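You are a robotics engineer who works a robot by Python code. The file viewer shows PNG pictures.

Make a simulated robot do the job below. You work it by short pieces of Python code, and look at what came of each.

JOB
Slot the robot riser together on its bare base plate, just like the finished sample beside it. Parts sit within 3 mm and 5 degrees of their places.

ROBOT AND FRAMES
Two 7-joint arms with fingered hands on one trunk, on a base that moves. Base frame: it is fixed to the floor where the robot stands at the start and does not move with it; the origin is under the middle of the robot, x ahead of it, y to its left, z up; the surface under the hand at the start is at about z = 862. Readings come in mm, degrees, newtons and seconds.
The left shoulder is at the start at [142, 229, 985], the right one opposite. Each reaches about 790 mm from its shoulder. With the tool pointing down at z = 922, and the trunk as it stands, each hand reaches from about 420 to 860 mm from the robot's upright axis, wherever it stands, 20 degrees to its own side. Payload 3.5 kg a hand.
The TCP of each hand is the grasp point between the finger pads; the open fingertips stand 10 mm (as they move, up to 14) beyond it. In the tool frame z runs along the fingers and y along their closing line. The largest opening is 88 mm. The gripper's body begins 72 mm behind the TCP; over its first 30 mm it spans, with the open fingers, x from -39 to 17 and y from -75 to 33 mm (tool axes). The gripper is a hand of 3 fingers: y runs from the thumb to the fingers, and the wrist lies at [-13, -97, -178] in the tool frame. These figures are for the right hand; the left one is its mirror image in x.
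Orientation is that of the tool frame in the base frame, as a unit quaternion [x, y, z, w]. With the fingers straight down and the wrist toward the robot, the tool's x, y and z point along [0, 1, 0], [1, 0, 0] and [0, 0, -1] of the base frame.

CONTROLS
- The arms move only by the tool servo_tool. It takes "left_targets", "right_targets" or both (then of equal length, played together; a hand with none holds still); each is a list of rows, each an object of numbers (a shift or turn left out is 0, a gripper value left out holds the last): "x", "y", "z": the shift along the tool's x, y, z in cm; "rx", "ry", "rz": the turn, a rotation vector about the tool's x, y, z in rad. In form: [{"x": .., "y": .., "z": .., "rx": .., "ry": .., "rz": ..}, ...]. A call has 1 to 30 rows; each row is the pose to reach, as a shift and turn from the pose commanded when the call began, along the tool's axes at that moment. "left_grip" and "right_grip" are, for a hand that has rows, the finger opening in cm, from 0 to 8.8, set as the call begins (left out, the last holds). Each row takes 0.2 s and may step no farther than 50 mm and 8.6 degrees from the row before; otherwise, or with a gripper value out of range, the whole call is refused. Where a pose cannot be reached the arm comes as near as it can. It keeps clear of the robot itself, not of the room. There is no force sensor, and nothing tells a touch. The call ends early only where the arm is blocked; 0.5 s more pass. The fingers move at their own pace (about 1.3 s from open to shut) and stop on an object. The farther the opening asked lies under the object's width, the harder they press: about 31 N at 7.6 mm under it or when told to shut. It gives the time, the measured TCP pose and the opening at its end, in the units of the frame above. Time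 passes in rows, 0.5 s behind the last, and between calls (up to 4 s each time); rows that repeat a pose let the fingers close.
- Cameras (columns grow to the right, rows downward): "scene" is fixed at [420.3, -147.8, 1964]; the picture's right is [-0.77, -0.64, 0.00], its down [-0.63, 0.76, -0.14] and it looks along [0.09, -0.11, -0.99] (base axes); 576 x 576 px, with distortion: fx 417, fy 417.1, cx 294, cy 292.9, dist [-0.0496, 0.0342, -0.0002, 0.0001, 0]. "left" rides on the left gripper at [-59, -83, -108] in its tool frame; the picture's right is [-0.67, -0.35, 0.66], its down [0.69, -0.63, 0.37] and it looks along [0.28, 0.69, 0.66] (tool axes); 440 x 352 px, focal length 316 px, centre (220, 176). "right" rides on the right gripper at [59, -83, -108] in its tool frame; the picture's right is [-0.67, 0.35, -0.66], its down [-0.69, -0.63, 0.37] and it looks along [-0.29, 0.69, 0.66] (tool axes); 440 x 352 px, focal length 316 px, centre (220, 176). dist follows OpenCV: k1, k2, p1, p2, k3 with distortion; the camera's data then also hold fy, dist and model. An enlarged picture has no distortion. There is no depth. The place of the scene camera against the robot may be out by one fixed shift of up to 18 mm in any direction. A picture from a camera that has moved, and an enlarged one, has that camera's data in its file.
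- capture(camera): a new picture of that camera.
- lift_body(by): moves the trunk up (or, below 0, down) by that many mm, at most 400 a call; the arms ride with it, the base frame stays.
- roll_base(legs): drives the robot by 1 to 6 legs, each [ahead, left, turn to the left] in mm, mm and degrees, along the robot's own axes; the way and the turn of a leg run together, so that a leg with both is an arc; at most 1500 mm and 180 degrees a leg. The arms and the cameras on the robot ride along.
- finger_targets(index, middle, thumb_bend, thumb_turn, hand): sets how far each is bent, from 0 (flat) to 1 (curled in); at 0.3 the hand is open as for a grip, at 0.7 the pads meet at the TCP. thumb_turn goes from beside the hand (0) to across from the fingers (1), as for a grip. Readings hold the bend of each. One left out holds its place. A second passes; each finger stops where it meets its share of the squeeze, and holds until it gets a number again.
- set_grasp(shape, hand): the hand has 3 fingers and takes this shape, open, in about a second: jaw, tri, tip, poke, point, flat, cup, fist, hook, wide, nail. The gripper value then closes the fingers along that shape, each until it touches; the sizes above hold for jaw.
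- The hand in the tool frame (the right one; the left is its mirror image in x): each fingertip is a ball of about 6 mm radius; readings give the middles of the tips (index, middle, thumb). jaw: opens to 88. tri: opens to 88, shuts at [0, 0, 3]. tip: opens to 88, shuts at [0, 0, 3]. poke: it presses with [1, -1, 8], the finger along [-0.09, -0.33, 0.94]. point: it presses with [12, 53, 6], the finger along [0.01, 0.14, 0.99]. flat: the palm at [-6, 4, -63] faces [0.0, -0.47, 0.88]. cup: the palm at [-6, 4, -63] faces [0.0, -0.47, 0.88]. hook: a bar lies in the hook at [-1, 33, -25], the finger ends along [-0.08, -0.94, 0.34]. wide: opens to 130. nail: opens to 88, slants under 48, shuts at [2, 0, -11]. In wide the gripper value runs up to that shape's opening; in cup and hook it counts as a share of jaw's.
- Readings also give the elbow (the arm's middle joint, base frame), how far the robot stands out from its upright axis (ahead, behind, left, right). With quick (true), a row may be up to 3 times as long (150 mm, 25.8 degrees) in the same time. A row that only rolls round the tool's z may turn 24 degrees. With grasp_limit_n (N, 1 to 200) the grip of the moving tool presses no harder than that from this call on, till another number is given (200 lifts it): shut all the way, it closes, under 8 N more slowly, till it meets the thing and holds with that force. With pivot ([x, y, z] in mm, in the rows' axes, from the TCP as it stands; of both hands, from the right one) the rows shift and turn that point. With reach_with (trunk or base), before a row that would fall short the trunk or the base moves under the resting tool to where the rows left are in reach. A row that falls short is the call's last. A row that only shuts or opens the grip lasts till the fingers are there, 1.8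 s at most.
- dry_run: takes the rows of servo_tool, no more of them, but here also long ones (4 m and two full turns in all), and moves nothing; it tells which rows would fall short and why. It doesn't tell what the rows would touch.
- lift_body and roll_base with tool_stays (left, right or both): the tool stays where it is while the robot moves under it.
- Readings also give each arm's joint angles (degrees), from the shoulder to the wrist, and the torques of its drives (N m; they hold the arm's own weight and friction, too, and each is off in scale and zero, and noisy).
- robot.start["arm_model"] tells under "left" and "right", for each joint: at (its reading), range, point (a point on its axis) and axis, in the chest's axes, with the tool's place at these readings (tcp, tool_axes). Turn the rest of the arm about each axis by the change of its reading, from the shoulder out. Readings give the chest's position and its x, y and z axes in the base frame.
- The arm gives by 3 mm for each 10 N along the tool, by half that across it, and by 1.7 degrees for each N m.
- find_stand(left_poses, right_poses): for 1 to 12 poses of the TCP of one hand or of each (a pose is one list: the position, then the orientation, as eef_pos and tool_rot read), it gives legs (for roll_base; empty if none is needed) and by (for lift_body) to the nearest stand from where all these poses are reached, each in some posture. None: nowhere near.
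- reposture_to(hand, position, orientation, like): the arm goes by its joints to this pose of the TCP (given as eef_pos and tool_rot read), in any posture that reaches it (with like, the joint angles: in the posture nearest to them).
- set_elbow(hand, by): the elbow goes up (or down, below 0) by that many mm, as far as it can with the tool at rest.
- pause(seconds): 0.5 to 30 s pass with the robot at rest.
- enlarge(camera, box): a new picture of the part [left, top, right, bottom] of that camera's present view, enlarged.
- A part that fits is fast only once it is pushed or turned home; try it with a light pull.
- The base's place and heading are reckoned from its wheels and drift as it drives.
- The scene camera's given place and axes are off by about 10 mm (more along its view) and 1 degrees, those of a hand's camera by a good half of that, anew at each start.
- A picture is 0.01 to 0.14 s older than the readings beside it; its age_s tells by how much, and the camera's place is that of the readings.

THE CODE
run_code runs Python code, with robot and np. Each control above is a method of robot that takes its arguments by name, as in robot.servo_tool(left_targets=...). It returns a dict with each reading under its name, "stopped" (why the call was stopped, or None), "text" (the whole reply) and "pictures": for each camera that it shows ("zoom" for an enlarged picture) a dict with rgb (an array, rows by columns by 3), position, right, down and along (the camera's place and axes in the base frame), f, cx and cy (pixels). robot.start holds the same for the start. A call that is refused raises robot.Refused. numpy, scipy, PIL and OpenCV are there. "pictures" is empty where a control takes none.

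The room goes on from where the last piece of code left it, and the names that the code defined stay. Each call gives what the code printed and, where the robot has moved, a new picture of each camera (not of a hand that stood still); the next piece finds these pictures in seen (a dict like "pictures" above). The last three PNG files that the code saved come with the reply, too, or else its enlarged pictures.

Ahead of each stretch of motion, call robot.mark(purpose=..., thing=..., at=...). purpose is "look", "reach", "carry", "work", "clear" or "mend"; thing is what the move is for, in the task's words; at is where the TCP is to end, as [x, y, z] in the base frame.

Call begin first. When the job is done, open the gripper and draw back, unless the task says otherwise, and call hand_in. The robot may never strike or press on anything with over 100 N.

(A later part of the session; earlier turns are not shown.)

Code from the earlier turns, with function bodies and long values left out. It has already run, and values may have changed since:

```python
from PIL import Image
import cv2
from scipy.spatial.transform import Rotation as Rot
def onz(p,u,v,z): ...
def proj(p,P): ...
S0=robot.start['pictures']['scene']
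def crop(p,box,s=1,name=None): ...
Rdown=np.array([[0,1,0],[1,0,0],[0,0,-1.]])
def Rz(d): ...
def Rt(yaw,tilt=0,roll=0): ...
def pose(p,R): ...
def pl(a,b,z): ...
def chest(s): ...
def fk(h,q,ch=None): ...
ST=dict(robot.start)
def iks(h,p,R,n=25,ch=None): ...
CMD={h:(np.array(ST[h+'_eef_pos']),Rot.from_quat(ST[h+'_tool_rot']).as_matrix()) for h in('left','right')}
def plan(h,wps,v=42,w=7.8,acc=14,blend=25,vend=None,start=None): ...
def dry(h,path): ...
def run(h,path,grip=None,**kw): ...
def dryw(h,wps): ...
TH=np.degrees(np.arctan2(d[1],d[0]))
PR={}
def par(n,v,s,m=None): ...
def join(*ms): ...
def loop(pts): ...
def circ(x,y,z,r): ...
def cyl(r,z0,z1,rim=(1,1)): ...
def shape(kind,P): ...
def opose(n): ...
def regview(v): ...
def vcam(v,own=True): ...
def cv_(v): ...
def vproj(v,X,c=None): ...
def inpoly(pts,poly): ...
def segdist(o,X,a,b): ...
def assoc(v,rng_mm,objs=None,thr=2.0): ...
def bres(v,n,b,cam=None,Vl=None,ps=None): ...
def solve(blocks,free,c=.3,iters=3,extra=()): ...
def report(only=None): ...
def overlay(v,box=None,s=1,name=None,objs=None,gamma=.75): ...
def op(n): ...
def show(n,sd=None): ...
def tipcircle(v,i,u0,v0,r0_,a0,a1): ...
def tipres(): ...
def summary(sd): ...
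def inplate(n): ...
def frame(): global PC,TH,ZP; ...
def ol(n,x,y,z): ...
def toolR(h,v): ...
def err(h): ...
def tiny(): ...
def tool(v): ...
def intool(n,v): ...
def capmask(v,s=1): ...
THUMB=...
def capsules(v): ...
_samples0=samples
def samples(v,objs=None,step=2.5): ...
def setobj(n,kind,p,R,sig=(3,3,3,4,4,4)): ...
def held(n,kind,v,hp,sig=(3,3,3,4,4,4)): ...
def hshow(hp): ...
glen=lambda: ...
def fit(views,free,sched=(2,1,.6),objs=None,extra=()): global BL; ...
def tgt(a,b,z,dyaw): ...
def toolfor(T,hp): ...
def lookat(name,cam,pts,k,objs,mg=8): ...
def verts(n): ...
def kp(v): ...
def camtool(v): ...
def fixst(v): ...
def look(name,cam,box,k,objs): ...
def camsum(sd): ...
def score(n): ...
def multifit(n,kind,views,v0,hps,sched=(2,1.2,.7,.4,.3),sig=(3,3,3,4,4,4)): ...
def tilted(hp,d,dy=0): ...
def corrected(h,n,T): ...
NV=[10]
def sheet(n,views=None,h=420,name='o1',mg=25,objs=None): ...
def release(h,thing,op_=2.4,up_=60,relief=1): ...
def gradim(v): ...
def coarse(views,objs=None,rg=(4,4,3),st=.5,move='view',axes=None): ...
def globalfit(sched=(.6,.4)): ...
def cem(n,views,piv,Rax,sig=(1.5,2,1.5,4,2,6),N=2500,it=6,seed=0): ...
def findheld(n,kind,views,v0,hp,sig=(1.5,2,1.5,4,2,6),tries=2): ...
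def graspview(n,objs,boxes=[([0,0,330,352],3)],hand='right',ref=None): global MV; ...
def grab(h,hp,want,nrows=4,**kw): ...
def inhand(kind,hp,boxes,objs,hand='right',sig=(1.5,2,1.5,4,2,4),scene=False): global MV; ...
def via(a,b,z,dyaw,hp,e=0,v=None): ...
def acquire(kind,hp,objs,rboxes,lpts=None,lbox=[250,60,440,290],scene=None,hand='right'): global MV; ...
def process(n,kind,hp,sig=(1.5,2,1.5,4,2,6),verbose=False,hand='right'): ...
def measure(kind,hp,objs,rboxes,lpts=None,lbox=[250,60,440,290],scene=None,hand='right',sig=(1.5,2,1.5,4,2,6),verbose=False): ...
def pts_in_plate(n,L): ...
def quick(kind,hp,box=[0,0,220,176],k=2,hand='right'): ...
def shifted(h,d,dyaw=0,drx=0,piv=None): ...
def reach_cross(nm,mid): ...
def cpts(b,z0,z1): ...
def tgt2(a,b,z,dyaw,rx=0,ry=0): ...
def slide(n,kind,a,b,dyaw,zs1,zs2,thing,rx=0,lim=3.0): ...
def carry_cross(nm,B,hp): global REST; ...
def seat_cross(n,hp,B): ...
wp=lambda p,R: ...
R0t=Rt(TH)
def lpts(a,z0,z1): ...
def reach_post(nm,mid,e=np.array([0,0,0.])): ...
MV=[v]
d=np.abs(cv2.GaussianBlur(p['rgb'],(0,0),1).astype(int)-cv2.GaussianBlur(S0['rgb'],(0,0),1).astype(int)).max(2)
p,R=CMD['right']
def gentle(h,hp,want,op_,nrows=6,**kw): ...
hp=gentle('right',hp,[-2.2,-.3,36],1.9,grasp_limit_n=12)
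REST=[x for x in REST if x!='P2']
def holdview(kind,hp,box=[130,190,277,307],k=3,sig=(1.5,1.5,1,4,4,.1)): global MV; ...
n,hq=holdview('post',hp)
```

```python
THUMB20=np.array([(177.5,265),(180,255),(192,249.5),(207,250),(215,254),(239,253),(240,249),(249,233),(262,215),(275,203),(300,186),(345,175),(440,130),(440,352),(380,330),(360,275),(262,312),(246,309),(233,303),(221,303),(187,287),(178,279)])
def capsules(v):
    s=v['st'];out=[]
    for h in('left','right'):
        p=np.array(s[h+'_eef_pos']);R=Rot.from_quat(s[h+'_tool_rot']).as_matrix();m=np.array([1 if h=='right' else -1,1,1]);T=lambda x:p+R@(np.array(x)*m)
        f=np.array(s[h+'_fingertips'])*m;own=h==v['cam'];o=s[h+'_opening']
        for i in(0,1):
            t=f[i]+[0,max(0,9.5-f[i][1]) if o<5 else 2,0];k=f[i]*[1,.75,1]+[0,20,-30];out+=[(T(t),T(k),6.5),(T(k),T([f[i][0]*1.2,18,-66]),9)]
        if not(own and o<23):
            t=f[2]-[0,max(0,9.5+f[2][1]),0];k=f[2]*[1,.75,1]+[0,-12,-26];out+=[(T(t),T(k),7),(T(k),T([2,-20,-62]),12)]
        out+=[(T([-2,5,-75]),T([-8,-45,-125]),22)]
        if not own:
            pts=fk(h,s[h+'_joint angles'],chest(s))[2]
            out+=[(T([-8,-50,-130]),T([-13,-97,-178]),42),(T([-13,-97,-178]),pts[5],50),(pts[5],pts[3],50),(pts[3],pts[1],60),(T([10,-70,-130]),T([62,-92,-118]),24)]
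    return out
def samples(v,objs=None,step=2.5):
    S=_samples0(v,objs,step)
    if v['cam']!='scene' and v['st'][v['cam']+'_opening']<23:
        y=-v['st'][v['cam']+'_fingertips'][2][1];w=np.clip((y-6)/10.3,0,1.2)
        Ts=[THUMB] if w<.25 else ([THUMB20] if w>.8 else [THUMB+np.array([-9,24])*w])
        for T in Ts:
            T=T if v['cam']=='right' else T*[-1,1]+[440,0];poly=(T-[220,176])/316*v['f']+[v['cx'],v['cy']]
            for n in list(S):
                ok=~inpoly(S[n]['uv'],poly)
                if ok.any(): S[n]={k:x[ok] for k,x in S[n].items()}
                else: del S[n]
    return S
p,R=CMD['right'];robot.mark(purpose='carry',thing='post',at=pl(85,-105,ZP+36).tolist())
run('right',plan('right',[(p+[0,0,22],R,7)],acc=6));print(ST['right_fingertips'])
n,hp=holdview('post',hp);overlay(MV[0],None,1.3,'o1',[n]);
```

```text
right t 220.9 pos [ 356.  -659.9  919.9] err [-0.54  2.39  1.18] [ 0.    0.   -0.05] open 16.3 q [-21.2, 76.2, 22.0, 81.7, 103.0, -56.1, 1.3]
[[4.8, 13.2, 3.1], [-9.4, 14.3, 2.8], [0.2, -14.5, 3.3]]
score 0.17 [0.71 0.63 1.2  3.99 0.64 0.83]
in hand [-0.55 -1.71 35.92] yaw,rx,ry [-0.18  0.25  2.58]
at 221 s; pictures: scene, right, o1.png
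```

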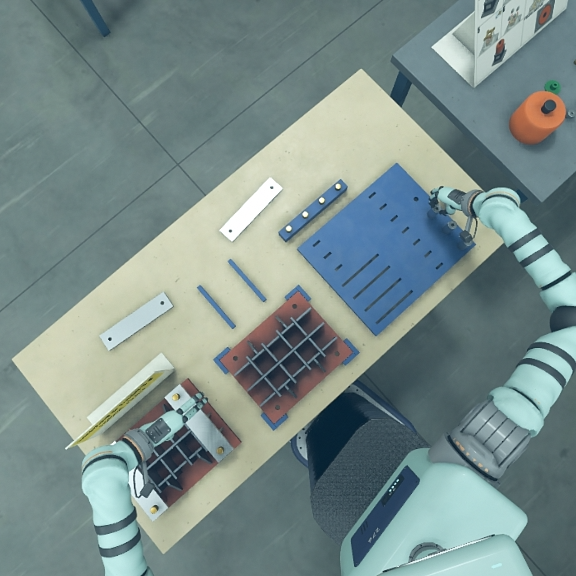

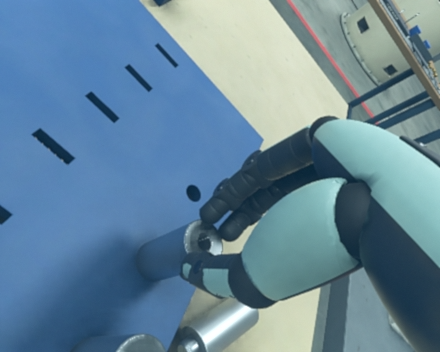

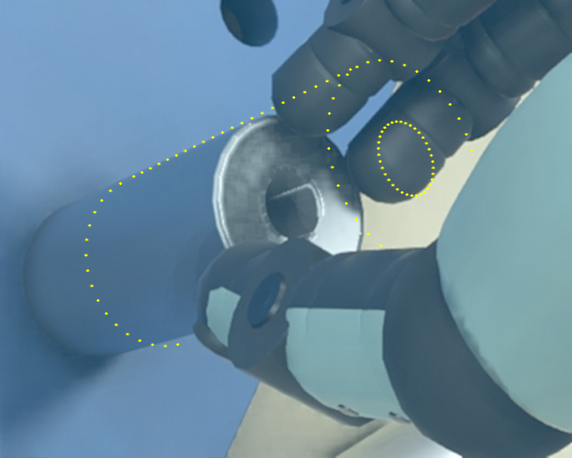

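```python
REST+=['P2'];p,R=CMD['right']
robot.mark(purpose='mend',thing='post',at=(p-[0,0,24]).tolist())
q=p+R@[.3,0,0]-[0,0,24.5]
run('right',[(p,R)]*2+plan('right',[(q,R,12)],acc=8),grip=3.6)
hp=graspview('P2',REST);tiny()
```

```text
right t 222.9 pos [ 356.1 -662.6  893.5] err [-0.49 -0.61 -0.72] [ 0.01  0.16 -0.05] open 35.2 q [-18.3, 73.7, 18.6, 79.8, 101.0, -54.4, -0.9]
view corr [-0.49 -0.07  0.4  -0.01  0.07  0.07] n 152 med 0.09 score 0.27
tool-cmd [-0.74  0.37  0.16] [0.08 0.25 0.23]
in hand [-0.67  0.82 32.95] yaw,rx,ry [-0.2  -0.04 -0.26]
at 223 s; pictures: scene, right, none.png
```

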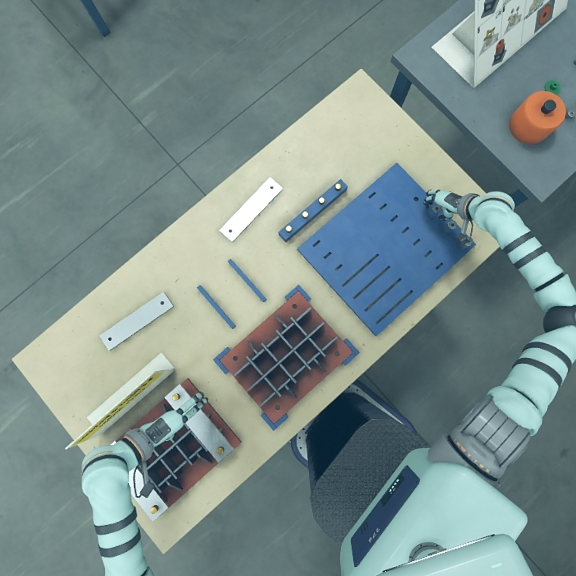

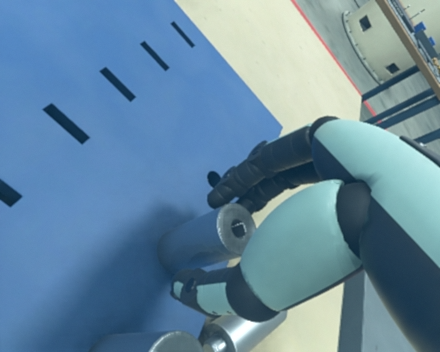

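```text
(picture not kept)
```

```python
hp=gentle('right',hp,[-.7,.6,33],1.4,grasp_limit_n=8);REST=[x for x in REST if x!='P2'];print(ST['right_joint torques'])
n,hq=holdview('post',hp);a=overlay(MV[0],None,1,None,[n])
p,R=CMD['right'];robot.mark(purpose='carry',thing='post',at=pl(85,-105,ZP+33).tolist())
run('right',[(p+[0,0,2.5],R),(p+[0,0,5],R)]);print(ST['right_fingertips'],ST['right_joint torques'])
n,hq=holdview('post',hp,sig=(1.5,1.5,3,4,4,.1));Image.fromarray(np.hstack([a,overlay(MV[0],None,1,None,[n])])).save('o1.png')
```

```text
right t 224.7 pos [ 356.4 -662.6  893.3] err [-0.41 -0.59 -0.97] [ 0.    0.   -0.05] open 16.5 q [-18.2, 73.7, 18.5, 79.7, 100.9, -54.3, -0.9]
[[4.6, 12.6, 3.3], [-8.2, 12.8, 3.3], [-0.1, -16.5, 1.8]] [0.63, 0.64, 0.61, 1.0]
[1.42, 9.33, 4.45, 0.63, 0.03, 0.37, 0.01]
score 0.32 [0.43 0.37 0.72 4.   0.33 0.4 ]
in hand [-1.16  0.17 32.53] yaw,rx,ry [-0.2  -0.44 -1.27]
right t 225.4 pos [ 356.  -661.1  898.4] err [-0.81  0.91 -0.87] [ 0.09  0.07 -0.05] open 16.5 q [-18.7, 74.2, 19.1, 80.1, 101.3, -54.7, -0.4]
[[4.6, 12.6, 3.3], [-8.2, 12.8, 3.3], [-0.1, -16.5, 1.8]] [2.03, 10.33, 4.58, 0.6, 0.23, 0.55, 0.04]
score 0.35 [0.35 0.31 0.67 4.   0.3  0.4 ]
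in hand [-0.47 -1.48 31.96] yaw,rx,ry [-0.2   0.08 -0.11]
at 225 s; pictures: scene, right, o1.png
```

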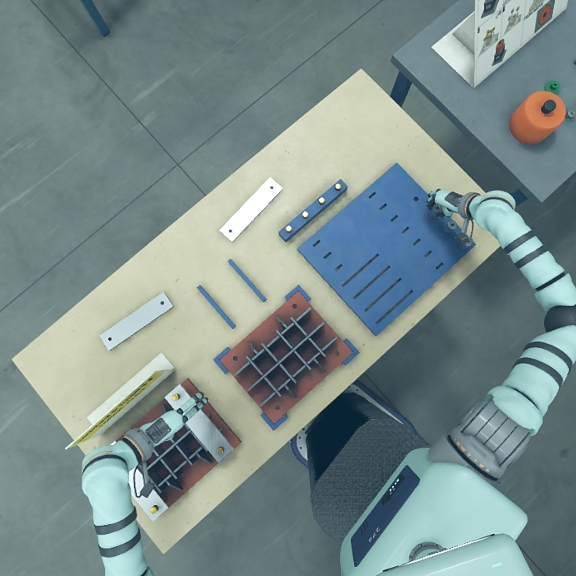

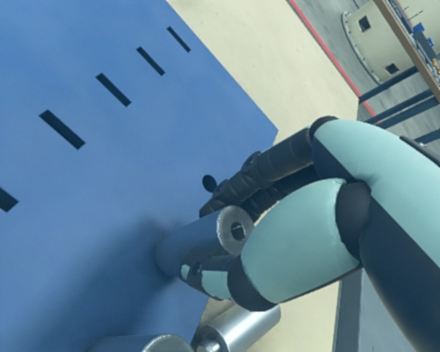

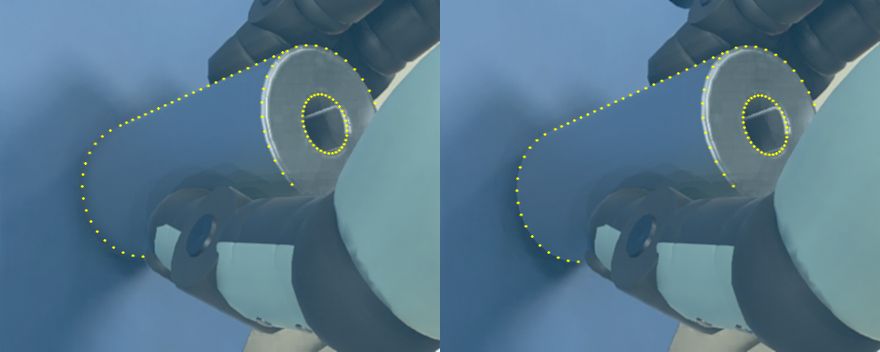

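```python
hp=(np.array([-.6,-1.3,32.5]),Rdown.copy())
def ptool(a,b,z,yaw,hp,e=0,v=None): return via(a,b,z,yaw,hp,e,v)
p,R=CMD['right'];e=np.array([.5,.5,.5]);A_,B_,Y_=85,-105,80
path=plan('right',[(p+[0,0,22],R,9),ptool(50,-380,32,25,hp),ptool(A_,B_-25,30,Y_,hp,e),ptool(A_,B_,17,Y_,hp,e,10)],v=32,acc=8,blend=10)
PB=[([0,0,290,352],3)]
def ppts(a,b,z0,z1): return [pl(a+s*16,b+t*16,ZP+z) for s in(-1,1) for t in(-1,1) for z in(z0,z1)]
def axis(n):
    b=pts_in_plate(n,[(0,0,-8),(0,0,0),(0,0,50)]);d=(b[2]-b[1])/50;print('tip',b[0],'base',b[1],'lean a,b deg',np.degrees(d[:2]));return b
if dry('right',path):
    run('right',path);print(ST['right_fingertips'],ST['right_elbow'])
    n,hp=measure('post',hp,REST,PB,lpts=ppts(A_,B_,0,72),lbox=[220,30,440,290],sig=(1.5,1.5,2,4,4,.1));axis(n);sheet(n,[MV[0],MV[2]],h=450,mg=60)
```

```text
dry 22 every row is in reach
right t 230.9 pos [ 489.5 -221.5  906.4] err [-0.13  0.65 -1.93] [ 0.04  0.22 -0.02] open 15.5 q [39.2, 54.3, -29.0, 96.6, 109.5, -82.7, -15.1]
[[4.9, 12.1, 3.4], [-9.5, 11.6, 3.5], [-0.2, -17.4, 2.4]] [213.6, -450.5, 1056.8]
H83 in plate [  86.3  -105.84   15.24   80.6    -1.18    0.98] sd [0.14 0.19 0.16 3.93 0.22 0.33] score 0.34 0.62 [0.99, 1.0, 1.0] tool-cmd [ 0.5   0.46 -0.72]
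in hand [-2.07 -1.76 33.05] yaw,rx,ry [ 0.5  -1.3   0.81]
tip [  86.44 -106.      7.24] base [  86.3  -105.84   15.24] lean a,b deg [-1.01  1.16]
at 231 s; pictures: scene, right, o1.png
```

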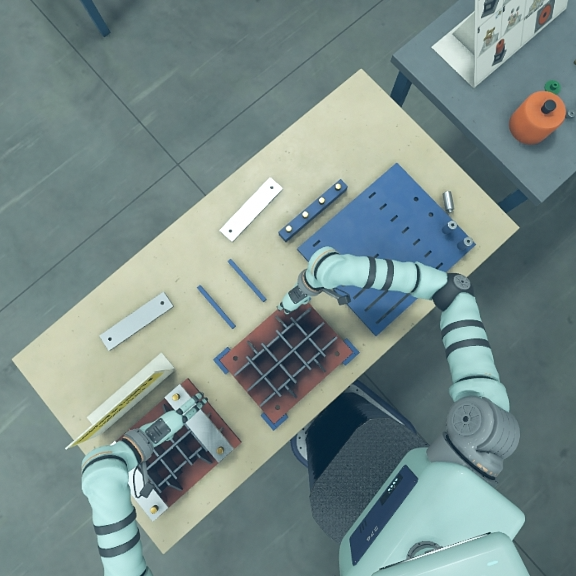

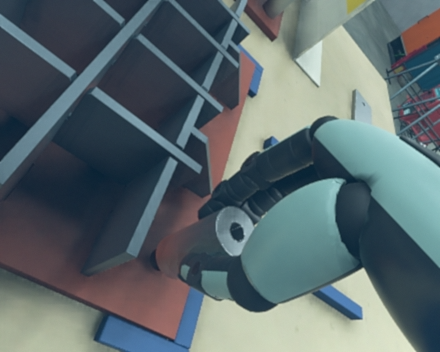

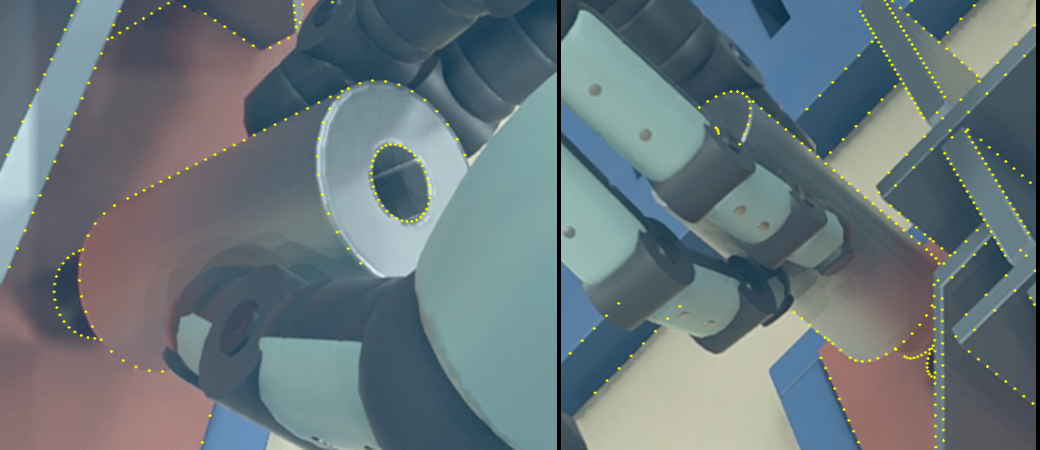

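```python
MVp=MV;vf=look('sf','scene',[415,165,480,240],6,['rack','P3','P4']);print(vf['rgb'].shape)
crop(vf,[160,100,420,380],3,'o1');print(proj(cv_(vf),[[365,-720,861]]))
```

```text
(576, 576, 3)
[[241.81 262.58]]
at 231 s; pictures: o1.png
```

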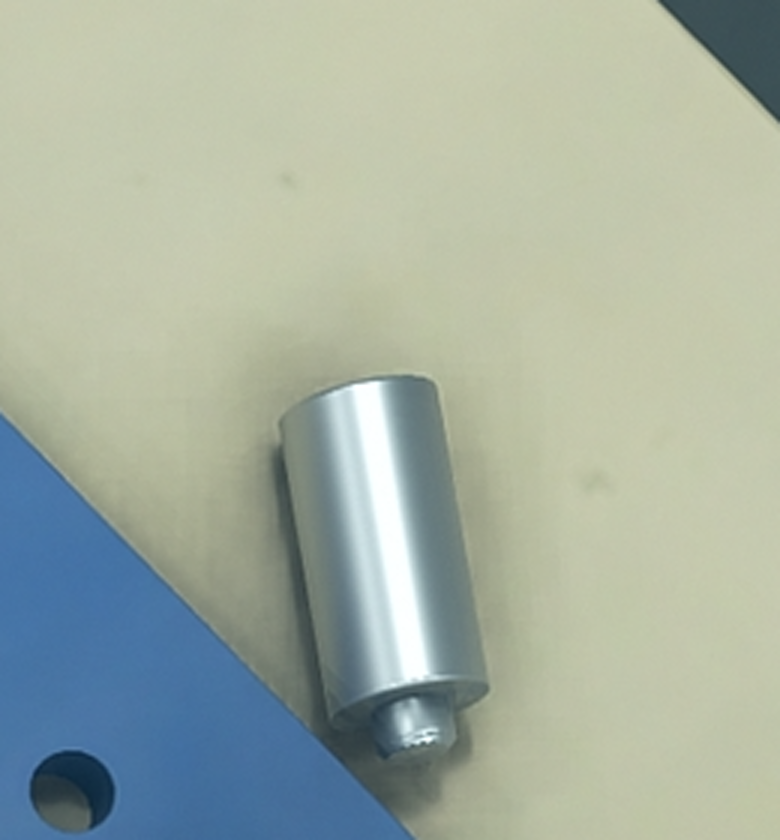

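```python
MV=MVp
def upright(h,n,a,b,z,gain=1.):
    p,R=opose(n);zax=R[:,2];w=np.cross(zax,[0,0,1]);D=Rot.from_rotvec(w*np.arcsin(min(1,np.linalg.norm(w)))/max(np.linalg.norm(w),1e-9)).as_matrix()
    T=tgt(a,b,z,0)[0];T[:2]=p[:2]+gain*(T[:2]-p[:2]);pc,Rc=CMD[h];return T+D@(pc-p),D@Rc
run('right',[upright('right',n,A_,B_,z,.85) for z in(13,10.5,8.5,6.5,4.5)]);print(ST['right_fingertips'])
n,hp=measure('post',hp,REST,PB,lpts=ppts(A_,B_,0,60),lbox=[220,30,440,290],sig=(1,1,2,3,3,.1));axis(n);sheet(n,[MV[0],MV[2]],h=300,mg=40)
```

```text
right t 232.4 pos [ 489.6 -221.   898.4] err [0.48 1.05 0.74] [ 0.08 -0.11 -0.15] open 15.5 q [38.0, 53.4, -28.6, 95.3, 110.0, -81.8, -17.2]
[[4.9, 12.1, 3.4], [-9.5, 11.6, 3.5], [-0.2, -17.4, 2.4]]
H84 in plate [  84.94 -104.86    5.18   81.23   -0.11   -0.2 ] sd [0.17 0.21 0.17 3.97 0.23 0.34] score 0.31 0.65 [0.96, 1.0, 1.0] tool-cmd [ 0.04  0.69 -0.06]
in hand [-2.18 -1.69 33.02] yaw,rx,ry [ 1.13 -1.23  0.79]
tip [  84.96 -104.83   -2.82] base [  84.94 -104.86    5.18] lean a,b deg [-0.14 -0.18]
at 232 s; pictures: scene, right, o1.png
```

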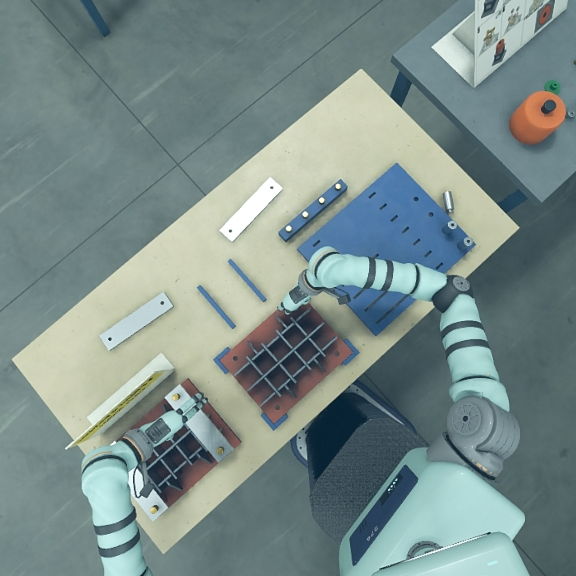

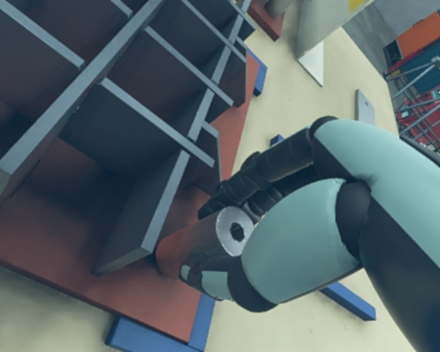

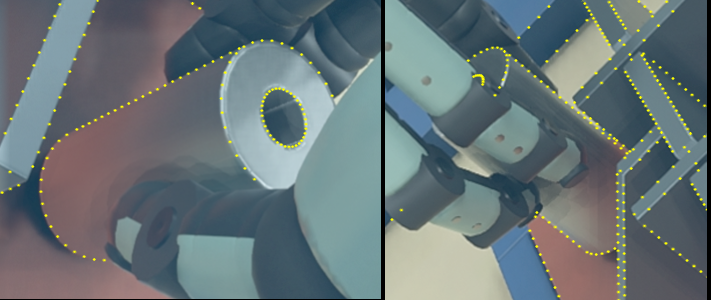

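```python
robot.mark(purpose='work',thing='post (press home)',at=upright('right',n,A_,B_,0)[0].tolist())
run('right',[upright('right',n,A_,B_,z,.5) for z in(3,.8,-1.2)])
n,hp=measure('post',hp,REST,PB,lpts=ppts(A_,B_,0,55),lbox=[220,30,440,290],sig=(1,1,2,3,3,.1));b=axis(n)
def reach_post(nm,mid,e=np.array([0,0,0.])):
    g=ol(nm,0,0,33)+R0t@[.7,-.3,0]
    robot.mark(purpose='reach',thing='post',at=g.tolist())
    path=plan('right',mid+[(g-e+[0,0,52],R0t),(g-e+[0,0,26],R0t,25),(g-e,R0t,14)],blend=18)
    if dry('right',path):
        run('right',path);print(ST['right_elbow'],ST['right_fingertips']);return graspview(nm,REST)
if b[1,2]<1:
    setobj('PFR@','post',*tgt(b[1,0],b[1,1],0,0),sig=(.5,.5,.1,.01,.1,.1));REST+=['PFR@']
    release('right','post',op_=3.8,up_=45)
    hp=reach_post('P3',[([405,-450,955],Rt(TH+30))],e=np.array([-.3,.3,0]))
tiny()
```

```text
right t 233.5 pos [ 489.8 -222.   891.5] err [0.57 0.03 0.22] [-0.    0.35 -0.03] open 15.5 q [38.0, 53.0, -29.0, 94.4, 109.8, -81.9, -17.5]
H85 in plate [  84.66 -105.5     0.24   81.52    0.05    0.06] sd [0.18 0.18 0.17 3.98 0.24 0.29] score 0.29 0.65 [0.98, 1.0, 1.0] tool-cmd [-0.19  0.22  1.12]
in hand [-2.17 -1.66 32.76] yaw,rx,ry [ 1.44 -1.42  0.66]
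tip [  84.65 -105.5    -7.76] base [  84.66 -105.5     0.24] lean a,b deg [0.06 0.05]
right t 235.2 pos [ 488.  -221.9  939.1] err [-1.23  0.13  1.82] [-0.04  0.12 -0.15] open 35.6 q [41.8, 57.1, -28.7, 97.8, 114.7, -84.8, -12.2]
dry 17 every row is in reach
right t 239.0 pos [ 296.2 -652.3  895.3] err [-1.15 -0.05  1.21] [ 0.32 -0.03  0.2 ] open 35.6 q [-32.3, 67.1, 32.3, 89.5, 100.4, -56.9, -1.4]
[-56.2, -517.6, 1108.5] [[4.6, 25.2, 4.4], [-10.1, 25.1, 2.7], [-0.3, -25.7, 2.8]]
view corr [-1.17 -0.77  0.37 -0.05 -0.08 -0.02] n 164 med 0.06 score 0.28
tool-cmd [-0.6  -0.95  0.96] [0.4  0.15 0.27]
in hand [ 0.36  0.52 33.96] yaw,rx,ry [-0.24 -0.37 -0.21]
at 239 s; pictures: scene, right, none.png
```

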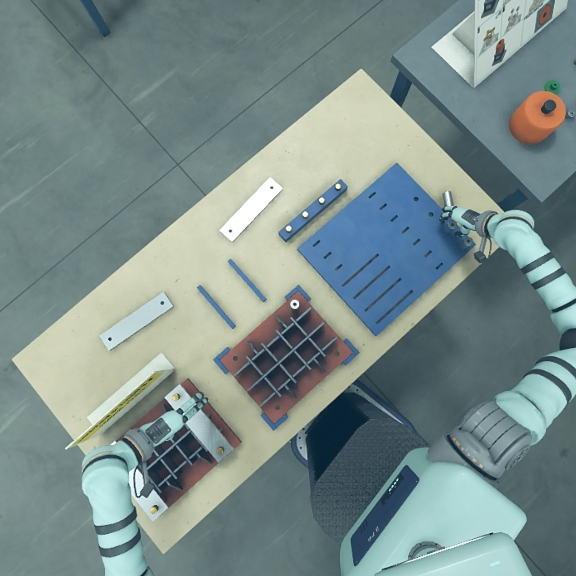

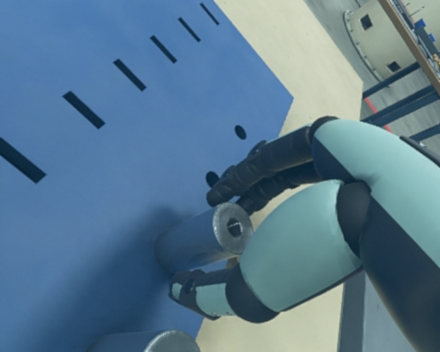

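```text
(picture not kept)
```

```python
MVg=MV;hpg=hp
def shape_post_patch():
    global shape
    old=shape
    def shape(kind,P):
        if kind=='post': return join(cyl(P['por'],0,P['poH']),loop(circ(0,0,P['poH'],P['pohr'])),cyl(P['pgr'],-P['pgl']+1.5,0),loop(circ(0,0,-P['pgl'],P['pgr']-1.5))[:1]+([],[],[]))
        return old(kind,P)
shape_post_patch();par('pgr',5.9,.3);par('pgl',8,1)
c=cv_(vf);zt=ZP-10+12;a=onz(c,410/3+160,703/3+100,zt);b=onz(c,358/3+160,400/3+100,zt);d=(b-a)/np.linalg.norm(b-a);print(a,b,np.linalg.norm(b-a))
x=np.cross([0,0,1],d);Rf=np.stack([x,np.cross(d,x),d],1)@Rz(0)
print(Rot.from_matrix(Rf).as_euler('ZXY',degrees=True))
Rf=Rf@Rz(45);setobj('PF','post',a,Rf,sig=(3,3,.3,20,20,20));vf['objs']=['rack','P3','P4','PF']
lev=lambda:np.r_[opose('PF')[1][2,2]*57.3/.3,(opose('PF')[1][2,0]-Rf[2,0])*57.3]
sd=fit([vf],op('PF')+['pgr','pgl'],(2,1.2,.7,.5),objs=['PF'],extra=[(lev,op('PF'))]);pF,RF=opose('PF');dF=RF[:,2];print(pF,dF,np.degrees(np.arctan2(dF[1],dF[0])),PR['pgr'],PR['pgl'],pts_in_plate('PF',[(0,0,-8),(0,0,0),(0,0,50)]))
overlay(vf,[220,190,360,380],3,'o1',['PF']);
```

```text
[ 323.84 -707.55  861.34] [ 359.75 -742.79  861.34] 50.31253031768716
[45.54 90.    0.  ]
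[ 323.63 -707.15  861.33] [ 0.71 -0.7  -0.  ] -44.371202027442465 5.942480060533199 7.459643203771739 [[  -6.59 -605.25    1.94]
 [  -0.04 -609.83    1.94]
 [  40.95 -638.46    1.94]]
at 239 s; pictures: o1.png
```

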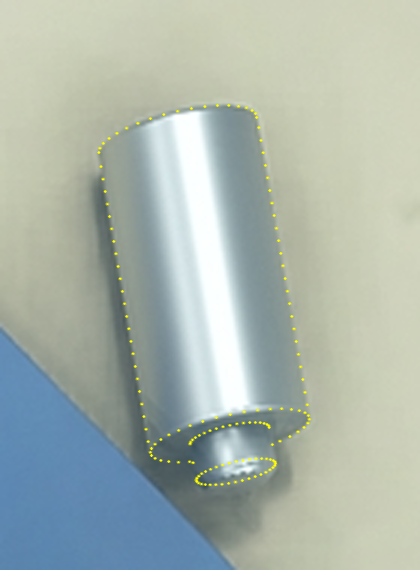

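```python
def pickR(phi,psi=0):
    x=dF.copy();x[2]=0;x/=np.linalg.norm(x);z=np.array([0,0,-1.]);R=np.stack([x,np.cross(z,x),z],1)
    return R@Rot.from_euler('x',psi,degrees=True).as_matrix()@Rot.from_euler('y',-phi,degrees=True).as_matrix()  # phi>0: wrist toward the post's top
def placeR(az,phi):
    z=np.array([np.cos(np.radians(TH+az)),np.sin(np.radians(TH+az)),0]);x=np.array([0,0,1.]);return np.stack([x,np.cross(z,x),z],1)@Rot.from_euler('y',-phi,degrees=True).as_matrix()
gF=pF+dF*30
for phi in(0,20,35):
    R=pickR(phi);print('pick',phi,R[:,2],robot.find_stand(right_poses=[pose(gF,R),pose(gF+[0,0,50],R)])['text'].replace('\n',' '))
for hole in((-85,-105),(-85,105),(85,105)):
  for az,phi in((0,20),(25,20),(25,35),(60,35),(-30,35)):
    R=placeR(az,phi);P_=pl(*hole,ZP+33);q=iks('right',P_,R,10);print(hole,az,phi,[(x.round(0).tolist(),fk('right',x)[2][3].round(0).tolist()) for x in q[:1]],robot.find_stand(right_poses=[pose(P_,R)])['text'].replace('\n',' '))
tiny()
```

```text
pick 0 [ 0.  0. -1.] legs: [[75.0, -75.0, 0.0]] by: 0.0
pick 20 [-0.24  0.24 -0.94] legs: [[75.0, -150.0, 0.0]] by: -100.0
pick 35 [-0.41  0.4  -0.82] legs: [[150.0, -150.0, 0.0]] by: -100.0
(-85, -105) 0 20 [([-12.0, 9.0, -47.0, 124.0, 60.0, 116.0, -66.0], [-38.0, -264.0, 893.0])] legs: [] by: 0.0
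(-85, -105) 25 20 [([-42.0, -9.0, -26.0, 133.0, -63.0, -34.0, 142.0], [-155.0, -162.0, 960.0])] legs: [] by: 0.0
(-85, -105) 25 35 [([-35.0, -6.0, -30.0, 140.0, -41.0, -62.0, 125.0], [-132.0, -182.0, 938.0])] legs: [] by: 0.0
(-85, -105) 60 35 [] legs: [] by: 0.0
(-85, -105) -30 35 [([103.0, 12.0, -126.0, 114.0, 137.0, -119.0, -53.0], [356.0, -171.0, 1214.0])] legs: [] by: 100.0
(-85, 105) 0 20 [([6.0, -21.0, -56.0, 84.0, 39.0, 138.0, -72.0], [55.0, -109.0, 912.0])] legs: [[0.0, 75.0, 0.0]] by: 0.0
(-85, 105) 25 20 [([21.0, 3.0, -74.0, 105.0, -8.0, -141.0, -148.0], [126.0, -221.0, 894.0])] legs: [] by: 0.0
(-85, 105) 25 35 [([106.0, -7.0, -118.0, 108.0, 113.0, -135.0, -71.0], [319.0, -77.0, 1194.0])] legs: [] by: 0.0
(-85, 105) 60 35 [([13.0, 17.0, -62.0, 127.0, 112.0, 97.0, -85.0], [96.0, -302.0, 894.0])] legs: [] by: 0.0
(-85, 105) -30 35 [] legs: [[0.0, 0.0, 15.0]] by: -100.0
(85, 105) 0 20 [([42.0, -12.0, -46.0, 62.0, -5.0, -136.0, -140.0], [213.0, -132.0, 956.0])] legs: [[75.0, 75.0, 0.0]] by: 0.0
(85, 105) 25 20 [([34.0, 5.0, -55.0, 88.0, 96.0, 111.0, -57.0], [203.0, -224.0, 926.0])] legs: [] by: -100.0
(85, 105) 25 35 [([30.0, -5.0, -41.0, 90.0, 97.0, 109.0, -79.0], [177.0, -182.0, 918.0])] legs: [] by: 0.0
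(85, 105) 60 35 [([92.0, 31.0, -118.0, 106.0, 32.0, -86.0, -137.0], [359.0, -277.0, 1185.0])] legs: [] by: 0.0
(85, 105) -30 35 [] legs: [[75.0, 75.0, 0.0]] by: -100.0
at 239 s; pictures: scene, none.png
```

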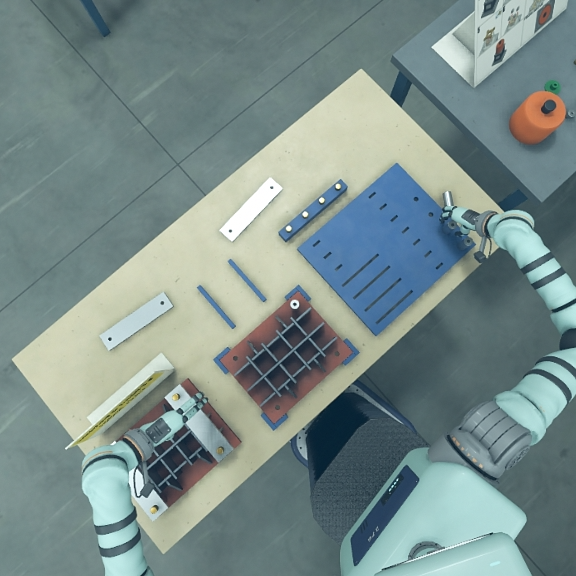

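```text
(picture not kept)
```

```python
par('pgl',8,.2);par('pgr',5.95,.05)
HPP=(np.array([-1.6,-1.6,33]),Rdown.copy())
def carry_post(nm,hp,A_,B_,Y_,mids,e=np.array([0,.8,-.3])):
    global REST
    gentle('right',hp,[-.7,.4,33],1.4,grasp_limit_n=8);REST=[x for x in REST if x!=nm];p,R=CMD['right'];hp=HPP
    robot.mark(purpose='carry',thing='post',at=pl(A_,B_,ZP+33).tolist())
    run('right',plan('right',[(p+[0,0,20],R,8)],acc=6));n,hq=holdview('post',hp,sig=(1.5,1.5,3,4,4,.1))
    if abs(hq[0][2]-33)>4 or score(n)<.22: sheet(n);return n,hq
    path=plan('right',mids+[ptool(A_,B_-3,74,Y_,hp,e),ptool(A_,B_,16,Y_,hp,e,16)],v=34,acc=9,blend=10)
    if dry('right',path):
        run('right',path);print(ST['right_fingertips'],ST['right_elbow'])
        n,hp=measure('post',hp,REST,PB,lpts=ppts(A_,B_,0,72),lbox=[220,60,440,320],sig=(1.5,1.5,2,4,4,.1));axis(n);sheet(n,[MV[0],MV[2]],h=300,mg=40)
    return n,hp
A_,B_,Y_=85,105,75
n,hp=carry_post('P3',hpg,A_,B_,Y_,[ptool(15,-400,50,20,HPP),ptool(60,-180,76,55,HPP)])
```

```text
right t 240.8 pos [ 296.6 -650.3  893.7] err [-1.04  0.92  0.57] [ 0.32 -0.03  0.2 ] open 19.7 q [-32.5, 67.0, 32.2, 90.0, 100.0, -56.7, -1.0]
[[4.6, 14.5, 2.5], [-8.2, 15.0, 3.1], [0.0, -15.1, 2.2]] [0.63, 0.62, 0.62, 1.0]
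right t 242.3 pos [ 299.1 -650.4  910.8] err [ 1.46  0.82 -2.33] [ 0.32 -0.03  0.2 ] open 16.7 q [-34.2, 68.5, 34.7, 90.9, 101.6, -58.2, 0.5]
score 0.39 [0.45 0.39 0.94 3.99 0.36 0.54]
in hand [-2.38 -0.12 32.9 ] yaw,rx,ry [0.03 0.45 0.69]
dry 27 every row is in reach
right t 248.6 pos [523.4 -14.9 908.3] err [-0.48 -0.3  -0.31] [-0.02 -0.12 -0.05] open 16.8 q [57.5, 29.8, -45.3, 87.2, 86.6, -77.3, 9.7]
[[5.6, 13.3, 3.4], [-8.8, 14.7, 3.8], [-0.5, -13.4, 2.3]] [306.1, -324.6, 1045.7]
H88 in plate [ 84.4  106.72  15.64  75.75   5.88   0.27] sd [0.11 0.14 0.13 3.57 0.18 0.41] score 0.37 0.6 [1.0, 0.96, 0.98] tool-cmd [-0.27  0.71  0.18]
in hand [-0.76  0.2  33.85] yaw,rx,ry [0.63 5.93 0.1 ]
tip [ 83.6  106.88   7.68] base [ 84.4  106.72  15.64] lean a,b deg [ 5.76 -1.18]
at 249 s; pictures: scene, right, o1.png
```

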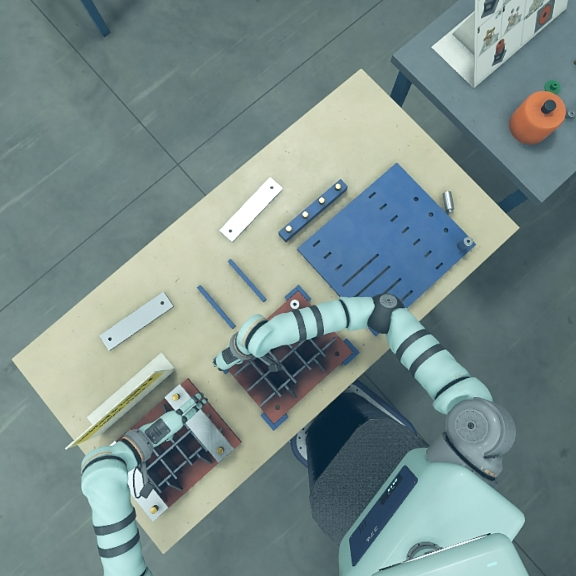

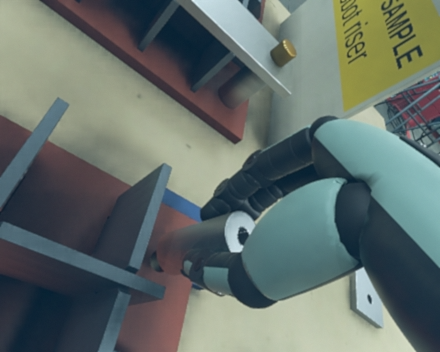

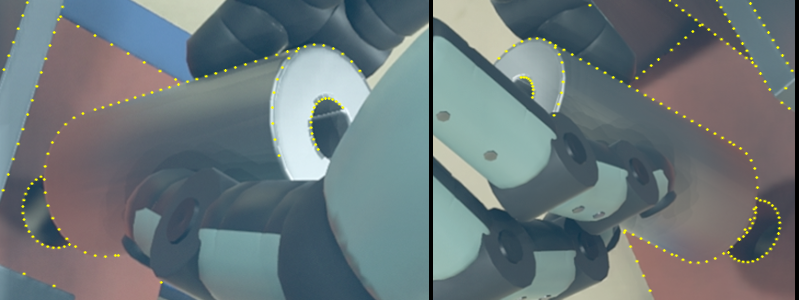

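```python
run('right',[upright('right',n,A_,B_+.4,z,1) for z in(15,12.5,10.2,8.2,6.2,4.2)]);print(ST['right_fingertips'])
n,hp=measure('post',hp,REST,PB,lpts=ppts(A_,B_,0,60),lbox=[220,60,440,320],sig=(1.5,1.5,2,4,4,.1));b=axis(n)
if b[1,2]<6 and np.hypot(b[1,0]-A_,b[1,1]-B_)<1.2:
    robot.mark(purpose='work',thing='post (press home)',at=upright('right',n,A_,B_,0)[0].tolist())
    run('right',[upright('right',n,A_,B_,z,.5) for z in(b[1,2]-2,.6,-1.2)])
    n,hp=measure('post',hp,REST,PB,lpts=ppts(A_,B_,0,55),lbox=[220,60,440,320],sig=(1,1,2,3,3,.1));b=axis(n)
sheet(n,[MV[0],MV[2]],h=300,mg=40)
```

```text
right t 250.1 pos [520.4 -16.7 897.6] err [-0.62 -1.94  0.63] [-0.01 -0.03 -0.08] open 16.8 q [55.4, 30.1, -46.9, 91.2, 78.0, -75.0, 10.9]
[[5.6, 13.3, 3.4], [-8.8, 14.7, 3.8], [-0.5, -13.4, 2.3]]
H89 in plate [ 85.47 104.78   3.76  76.51   0.06   0.03] sd [0.13 0.19 0.16 3.71 0.2  0.29] score 0.4 0.64 [1.0, 0.97, 0.94] tool-cmd [ 0.03  0.02 -0.04]
in hand [-0.79  0.25 34.12] yaw,rx,ry [1.43 5.97 0.01]
tip [ 85.46 104.78  -4.24] base [ 85.47 104.78   3.76] lean a,b deg [0.07 0.01]
right t 250.9 pos [522.3 -14.3 892.2] err [1.53 0.32 0.2 ] [-0.02  0.05 -0.08] open 16.8 q [55.1, 29.8, -47.0, 90.7, 77.5, -74.5, 10.4]
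H90 in plate [ 85.47 105.49   0.2   77.14   0.25   0.2 ] sd [0.13 0.22 0.17 3.8  0.21 0.31] score 0.38 0.67 [0.97, 0.98, 0.93] tool-cmd [0.64 0.67 1.23]
in hand [-0.57  0.13 33.97] yaw,rx,ry [2.06 6.25 0.02]
tip [ 85.43 105.47  -7.8 ] base [ 85.47 105.49   0.2 ] lean a,b deg [0.29 0.14]
at 251 s; pictures: scene, right, o1.png
```

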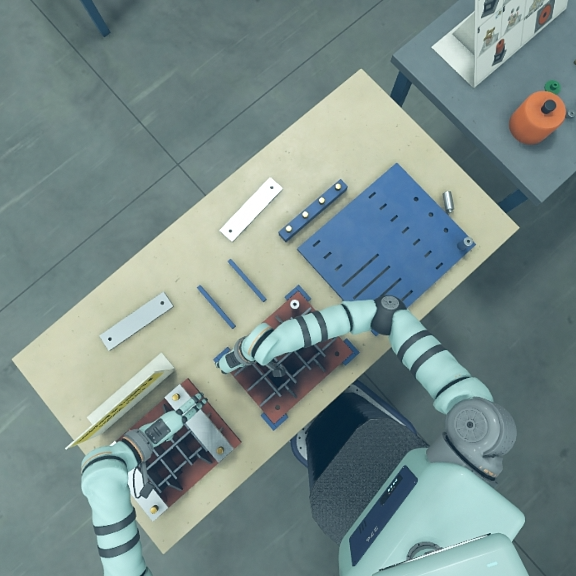

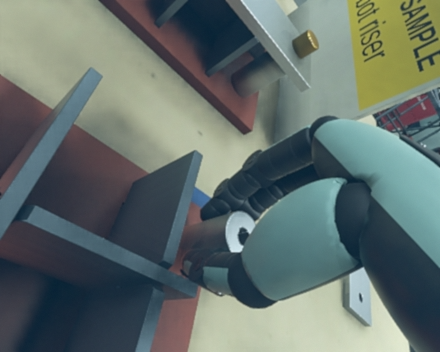

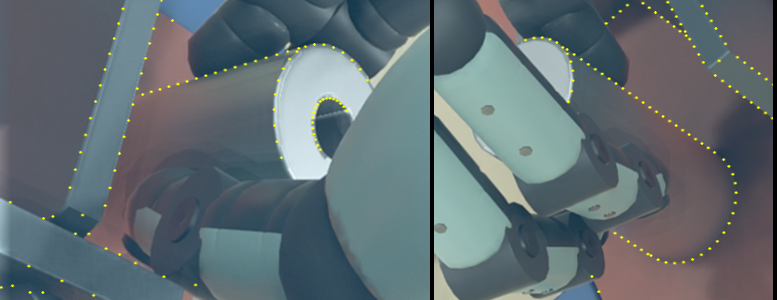

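```python
setobj('PFL@','post',*tgt(85.4,105.4,0,0),sig=(.5,.5,.1,.01,.1,.1));REST+=['PFL@']
release('right','post',op_=2.9,up_=48)
def reach_post(nm,mid,e=np.array([0,0,0.])):
    g=ol(nm,0,0,33)+R0t@[.7,-.3,0]
    robot.mark(purpose='reach',thing='post',at=g.tolist())
    path=plan('right',mid+[(g-e+[0,0,52],R0t),(g-e+[0,0,26],R0t,25),(g-e,R0t,14)],blend=18)
    if dry('right',path):
        run('right',path,grip=3.8);print(ST['right_elbow'],ST['right_fingertips']);return graspview(nm,REST)
hp=reach_post('P4',[([440,-330,958],Rt(TH+40)),([330,-560,952],Rt(TH+8))],e=np.array([-.6,-.3,.5]))
p,R=CMD['right'];dryw('right',[(p+[0,0,20],R),ptool(-20,-420,50,20,HPP),ptool(-30,-180,76,60,HPP),ptool(-85,102,74,90,HPP),ptool(-85,105,0,90,HPP)]);tiny()
```

```text
right t 252.8 pos [521.2 -16.1 942.3] err [ 0.43 -1.48  1.3 ] [-0.02  0.05 -0.08] open 29.1 q [59.7, 32.5, -45.9, 94.7, 83.0, -79.8, 15.9]
dry 22 every row is in reach
right t 258.3 pos [ 238.  -643.3  894.8] err [-0.35 -1.45  1.42] [ 0.01  0.16 -0.21] open 37.4 q [-42.5, 59.5, 40.6, 97.3, 100.4, -57.8, -4.0]
[-110.7, -493.5, 1109.5] [[4.8, 24.7, 3.0], [-9.4, 25.5, 2.9], [-0.2, -25.8, 1.3]]
view corr [-0.74 -1.25 -0.63 -0.01 -0.08 -0.09] n 179 med 0.08 score 0.26
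tool-cmd [-0.02 -1.65  0.48] [0.01 0.17 0.02]
in hand [ 0.55 -0.4  32.98] yaw,rx,ry [ 0.    0.02 -0.17]
every row is in reach
at 258 s; pictures: scene, right, none.png
```

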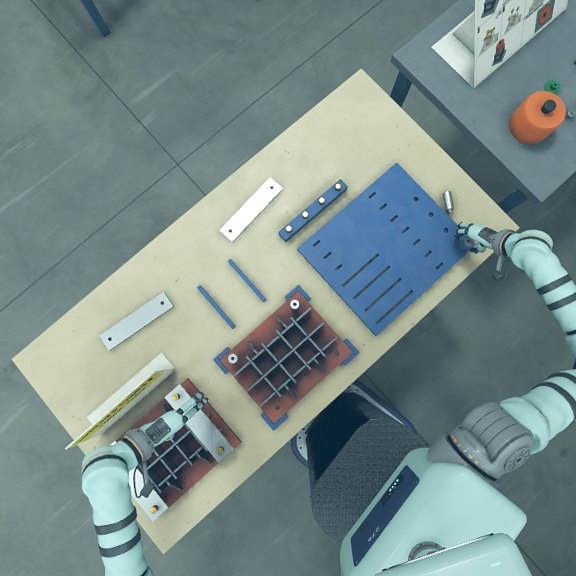

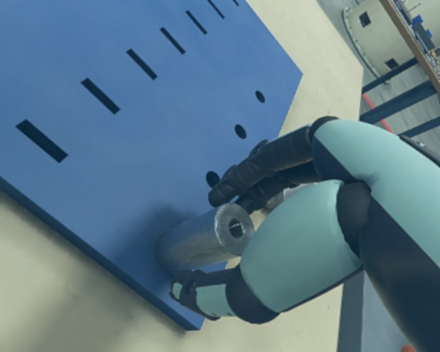

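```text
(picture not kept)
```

```python
def carry_post(nm,hp,A_,B_,Y_,mids,e=np.array([0,.8,-.3])):
    global REST
    gentle('right',hp,[.1,0,33],1.4,grasp_limit_n=8);REST=[x for x in REST if x!=nm];p,R=CMD['right'];hp=HPP
    robot.mark(purpose='carry',thing='post',at=pl(A_,B_,ZP+33).tolist())
    run('right',plan('right',[(p+[0,0,20],R,8)],acc=6));n,hq=holdview('post',hp,sig=(1.5,1.5,3,4,4,.1))
    if abs(hq[0][2]-33)>4 or score(n)<.22 or abs(hq[0][0]+1)>3: sheet(n);return n,hq
    path=plan('right',mids+[ptool(A_,B_-3,74,Y_,hp,e),ptool(A_,B_,16,Y_,hp,e,16)],v=40,acc=11,blend=10)
    if dry('right',path):
        run('right',path);print(ST['right_fingertips'],ST['right_elbow'])
        n,hp=measure('post',hp,REST,PB,lpts=ppts(A_,B_,0,72),lbox=[240,40,440,300],sig=(1.5,1.5,2,4,4,.1));axis(n);sheet(n,[MV[0],MV[2]],h=300,mg=40)
    return n,hp
A_,B_,Y_=-85,105,86
n,hp=carry_post('P4',hp,A_,B_,Y_,[ptool(-20,-420,50,20,HPP),ptool(-30,-180,76,60,HPP)])
```

```text
right t 260.1 pos [ 237.8 -641.1  894.8] err [-0.23  0.24  1.4 ] [ 0.01  0.16 -0.21] open 21.1 q [-42.7, 59.4, 40.6, 97.6, 100.2, -57.7, -3.8]
[[5.3, 15.6, 2.5], [-8.8, 14.9, 2.8], [0.2, -13.7, 2.2]] [0.62, 0.62, 0.6, 1.0]
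right t 261.4 pos [ 237.1 -642.   911.9] err [-0.93 -0.66 -1.5 ] [ 0.01  0.16 -0.05] open 20.9 q [-44.8, 60.7, 43.5, 98.9, 102.1, -59.2, -2.2]
score 0.36 [0.44 0.37 0.85 3.99 0.34 0.48]
in hand [-1.67  0.61 32.34] yaw,rx,ry [ 0.1   0.23 -0.33]
dry 24 every row is in reach
right t 267.2 pos [356.1  14.5 910.7] err [0.31 1.43 2.06] [0.13 0.09 0.11] open 20.8 q [50.4, 34.7, -54.3, 120.5, 80.0, -82.1, 28.7]
[[4.7, 14.2, 2.0], [-9.7, 16.2, 3.2], [0.2, -13.7, 2.2]] [273.9, -355.5, 1023.0]
H93 in plate [-85.97 108.08  16.54  86.4    2.85   0.86] sd [0.12 0.18 0.2  3.83 0.2  0.4 ] score 0.41 0.63 [0.92, 0.97, 1.0] tool-cmd [-1.07  1.92  1.34]
in hand [-1.83  0.61 34.1 ] yaw,rx,ry [0.22 2.67 0.77]
tip [-86.38 107.99   8.55] base [-85.97 108.08  16.54] lean a,b deg [2.89 0.68]
at 267 s; pictures: scene, right, o1.png
```

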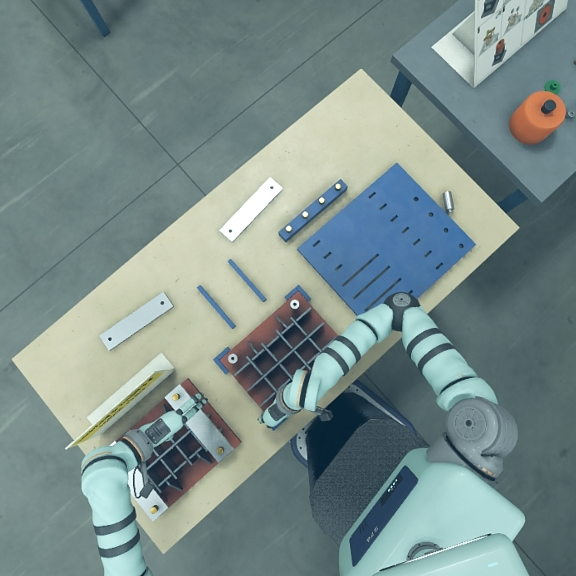

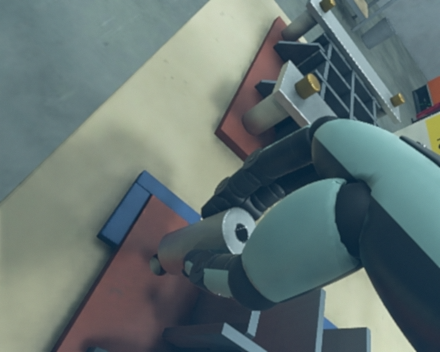

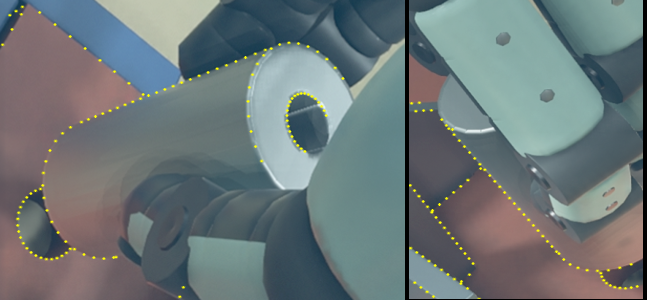

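```python
run('right',[upright('right',n,A_,B_,z,.75) for z in(15.5,13,10.5,8.4,6.3,4.2)]);print(ST['right_fingertips'])
n,hp=measure('post',hp,REST,PB,lpts=ppts(A_,B_,0,60),lbox=[240,40,440,300],sig=(1.5,1.5,2,4,4,.1));b=axis(n)
if b[1,2]<6 and np.hypot(b[1,0]-A_,b[1,1]-B_)<1.2:
    robot.mark(purpose='work',thing='post (press home)',at=upright('right',n,A_,B_,0)[0].tolist())
    run('right',[upright('right',n,A_,B_,z,.5) for z in(b[1,2]-2,.6,-1.2)])
    n,hp=measure('post',hp,REST,PB,lpts=ppts(A_,B_,0,55),lbox=[240,40,440,300],sig=(1,1,2,3,3,.1));b=axis(n)
sheet(n,[MV[0],MV[2]],h=300,mg=40)
```

```text
right t 268.7 pos [355.   11.2 895.8] err [ 0.57  0.65 -0.41] [ 0.02 -0.06  0.11] open 20.1 q [47.6, 35.1, -55.1, 121.8, 74.4, -80.6, 27.0]
[[4.7, 14.2, 2.0], [-9.2, 15.2, 3.1], [0.2, -13.7, 2.2]]
H94 in plate [-85.27 104.45   3.07  88.     1.52  -1.22] sd [0.13 0.22 0.16 3.82 0.19 0.33] score 0.4 0.67 [0.84, 0.97, 1.0] tool-cmd [-0.61  0.1   0.29]
in hand [-0.82  0.99 34.19] yaw,rx,ry [ 1.75  4.44 -0.61]
tip [-85.47 104.63  -4.92] base [-85.27 104.45   3.07] lean a,b deg [ 1.47 -1.28]
right t 269.4 pos [355.1  10.5 893.5] err [ 1.23 -1.18  1.61] [-0.02 -0.01  0.18] open 20.1 q [47.1, 33.8, -55.4, 121.7, 72.9, -83.1, 27.8]
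H95 in plate [-84.71 104.5    0.11  88.4   -0.03   0.15] sd [0.13 0.2  0.16 3.75 0.17 0.3 ] score 0.41 0.65 [0.82, 0.97, 1.0] tool-cmd [-0.34 -0.14  1.3 ]
in hand [-1.02  1.02 33.91] yaw,rx,ry [ 2.18  4.29 -0.58]
tip [-84.7  104.48  -7.89] base [-84.71 104.5    0.11] lean a,b deg [-0.03  0.15]
at 269 s; pictures: scene, right, o1.png
```

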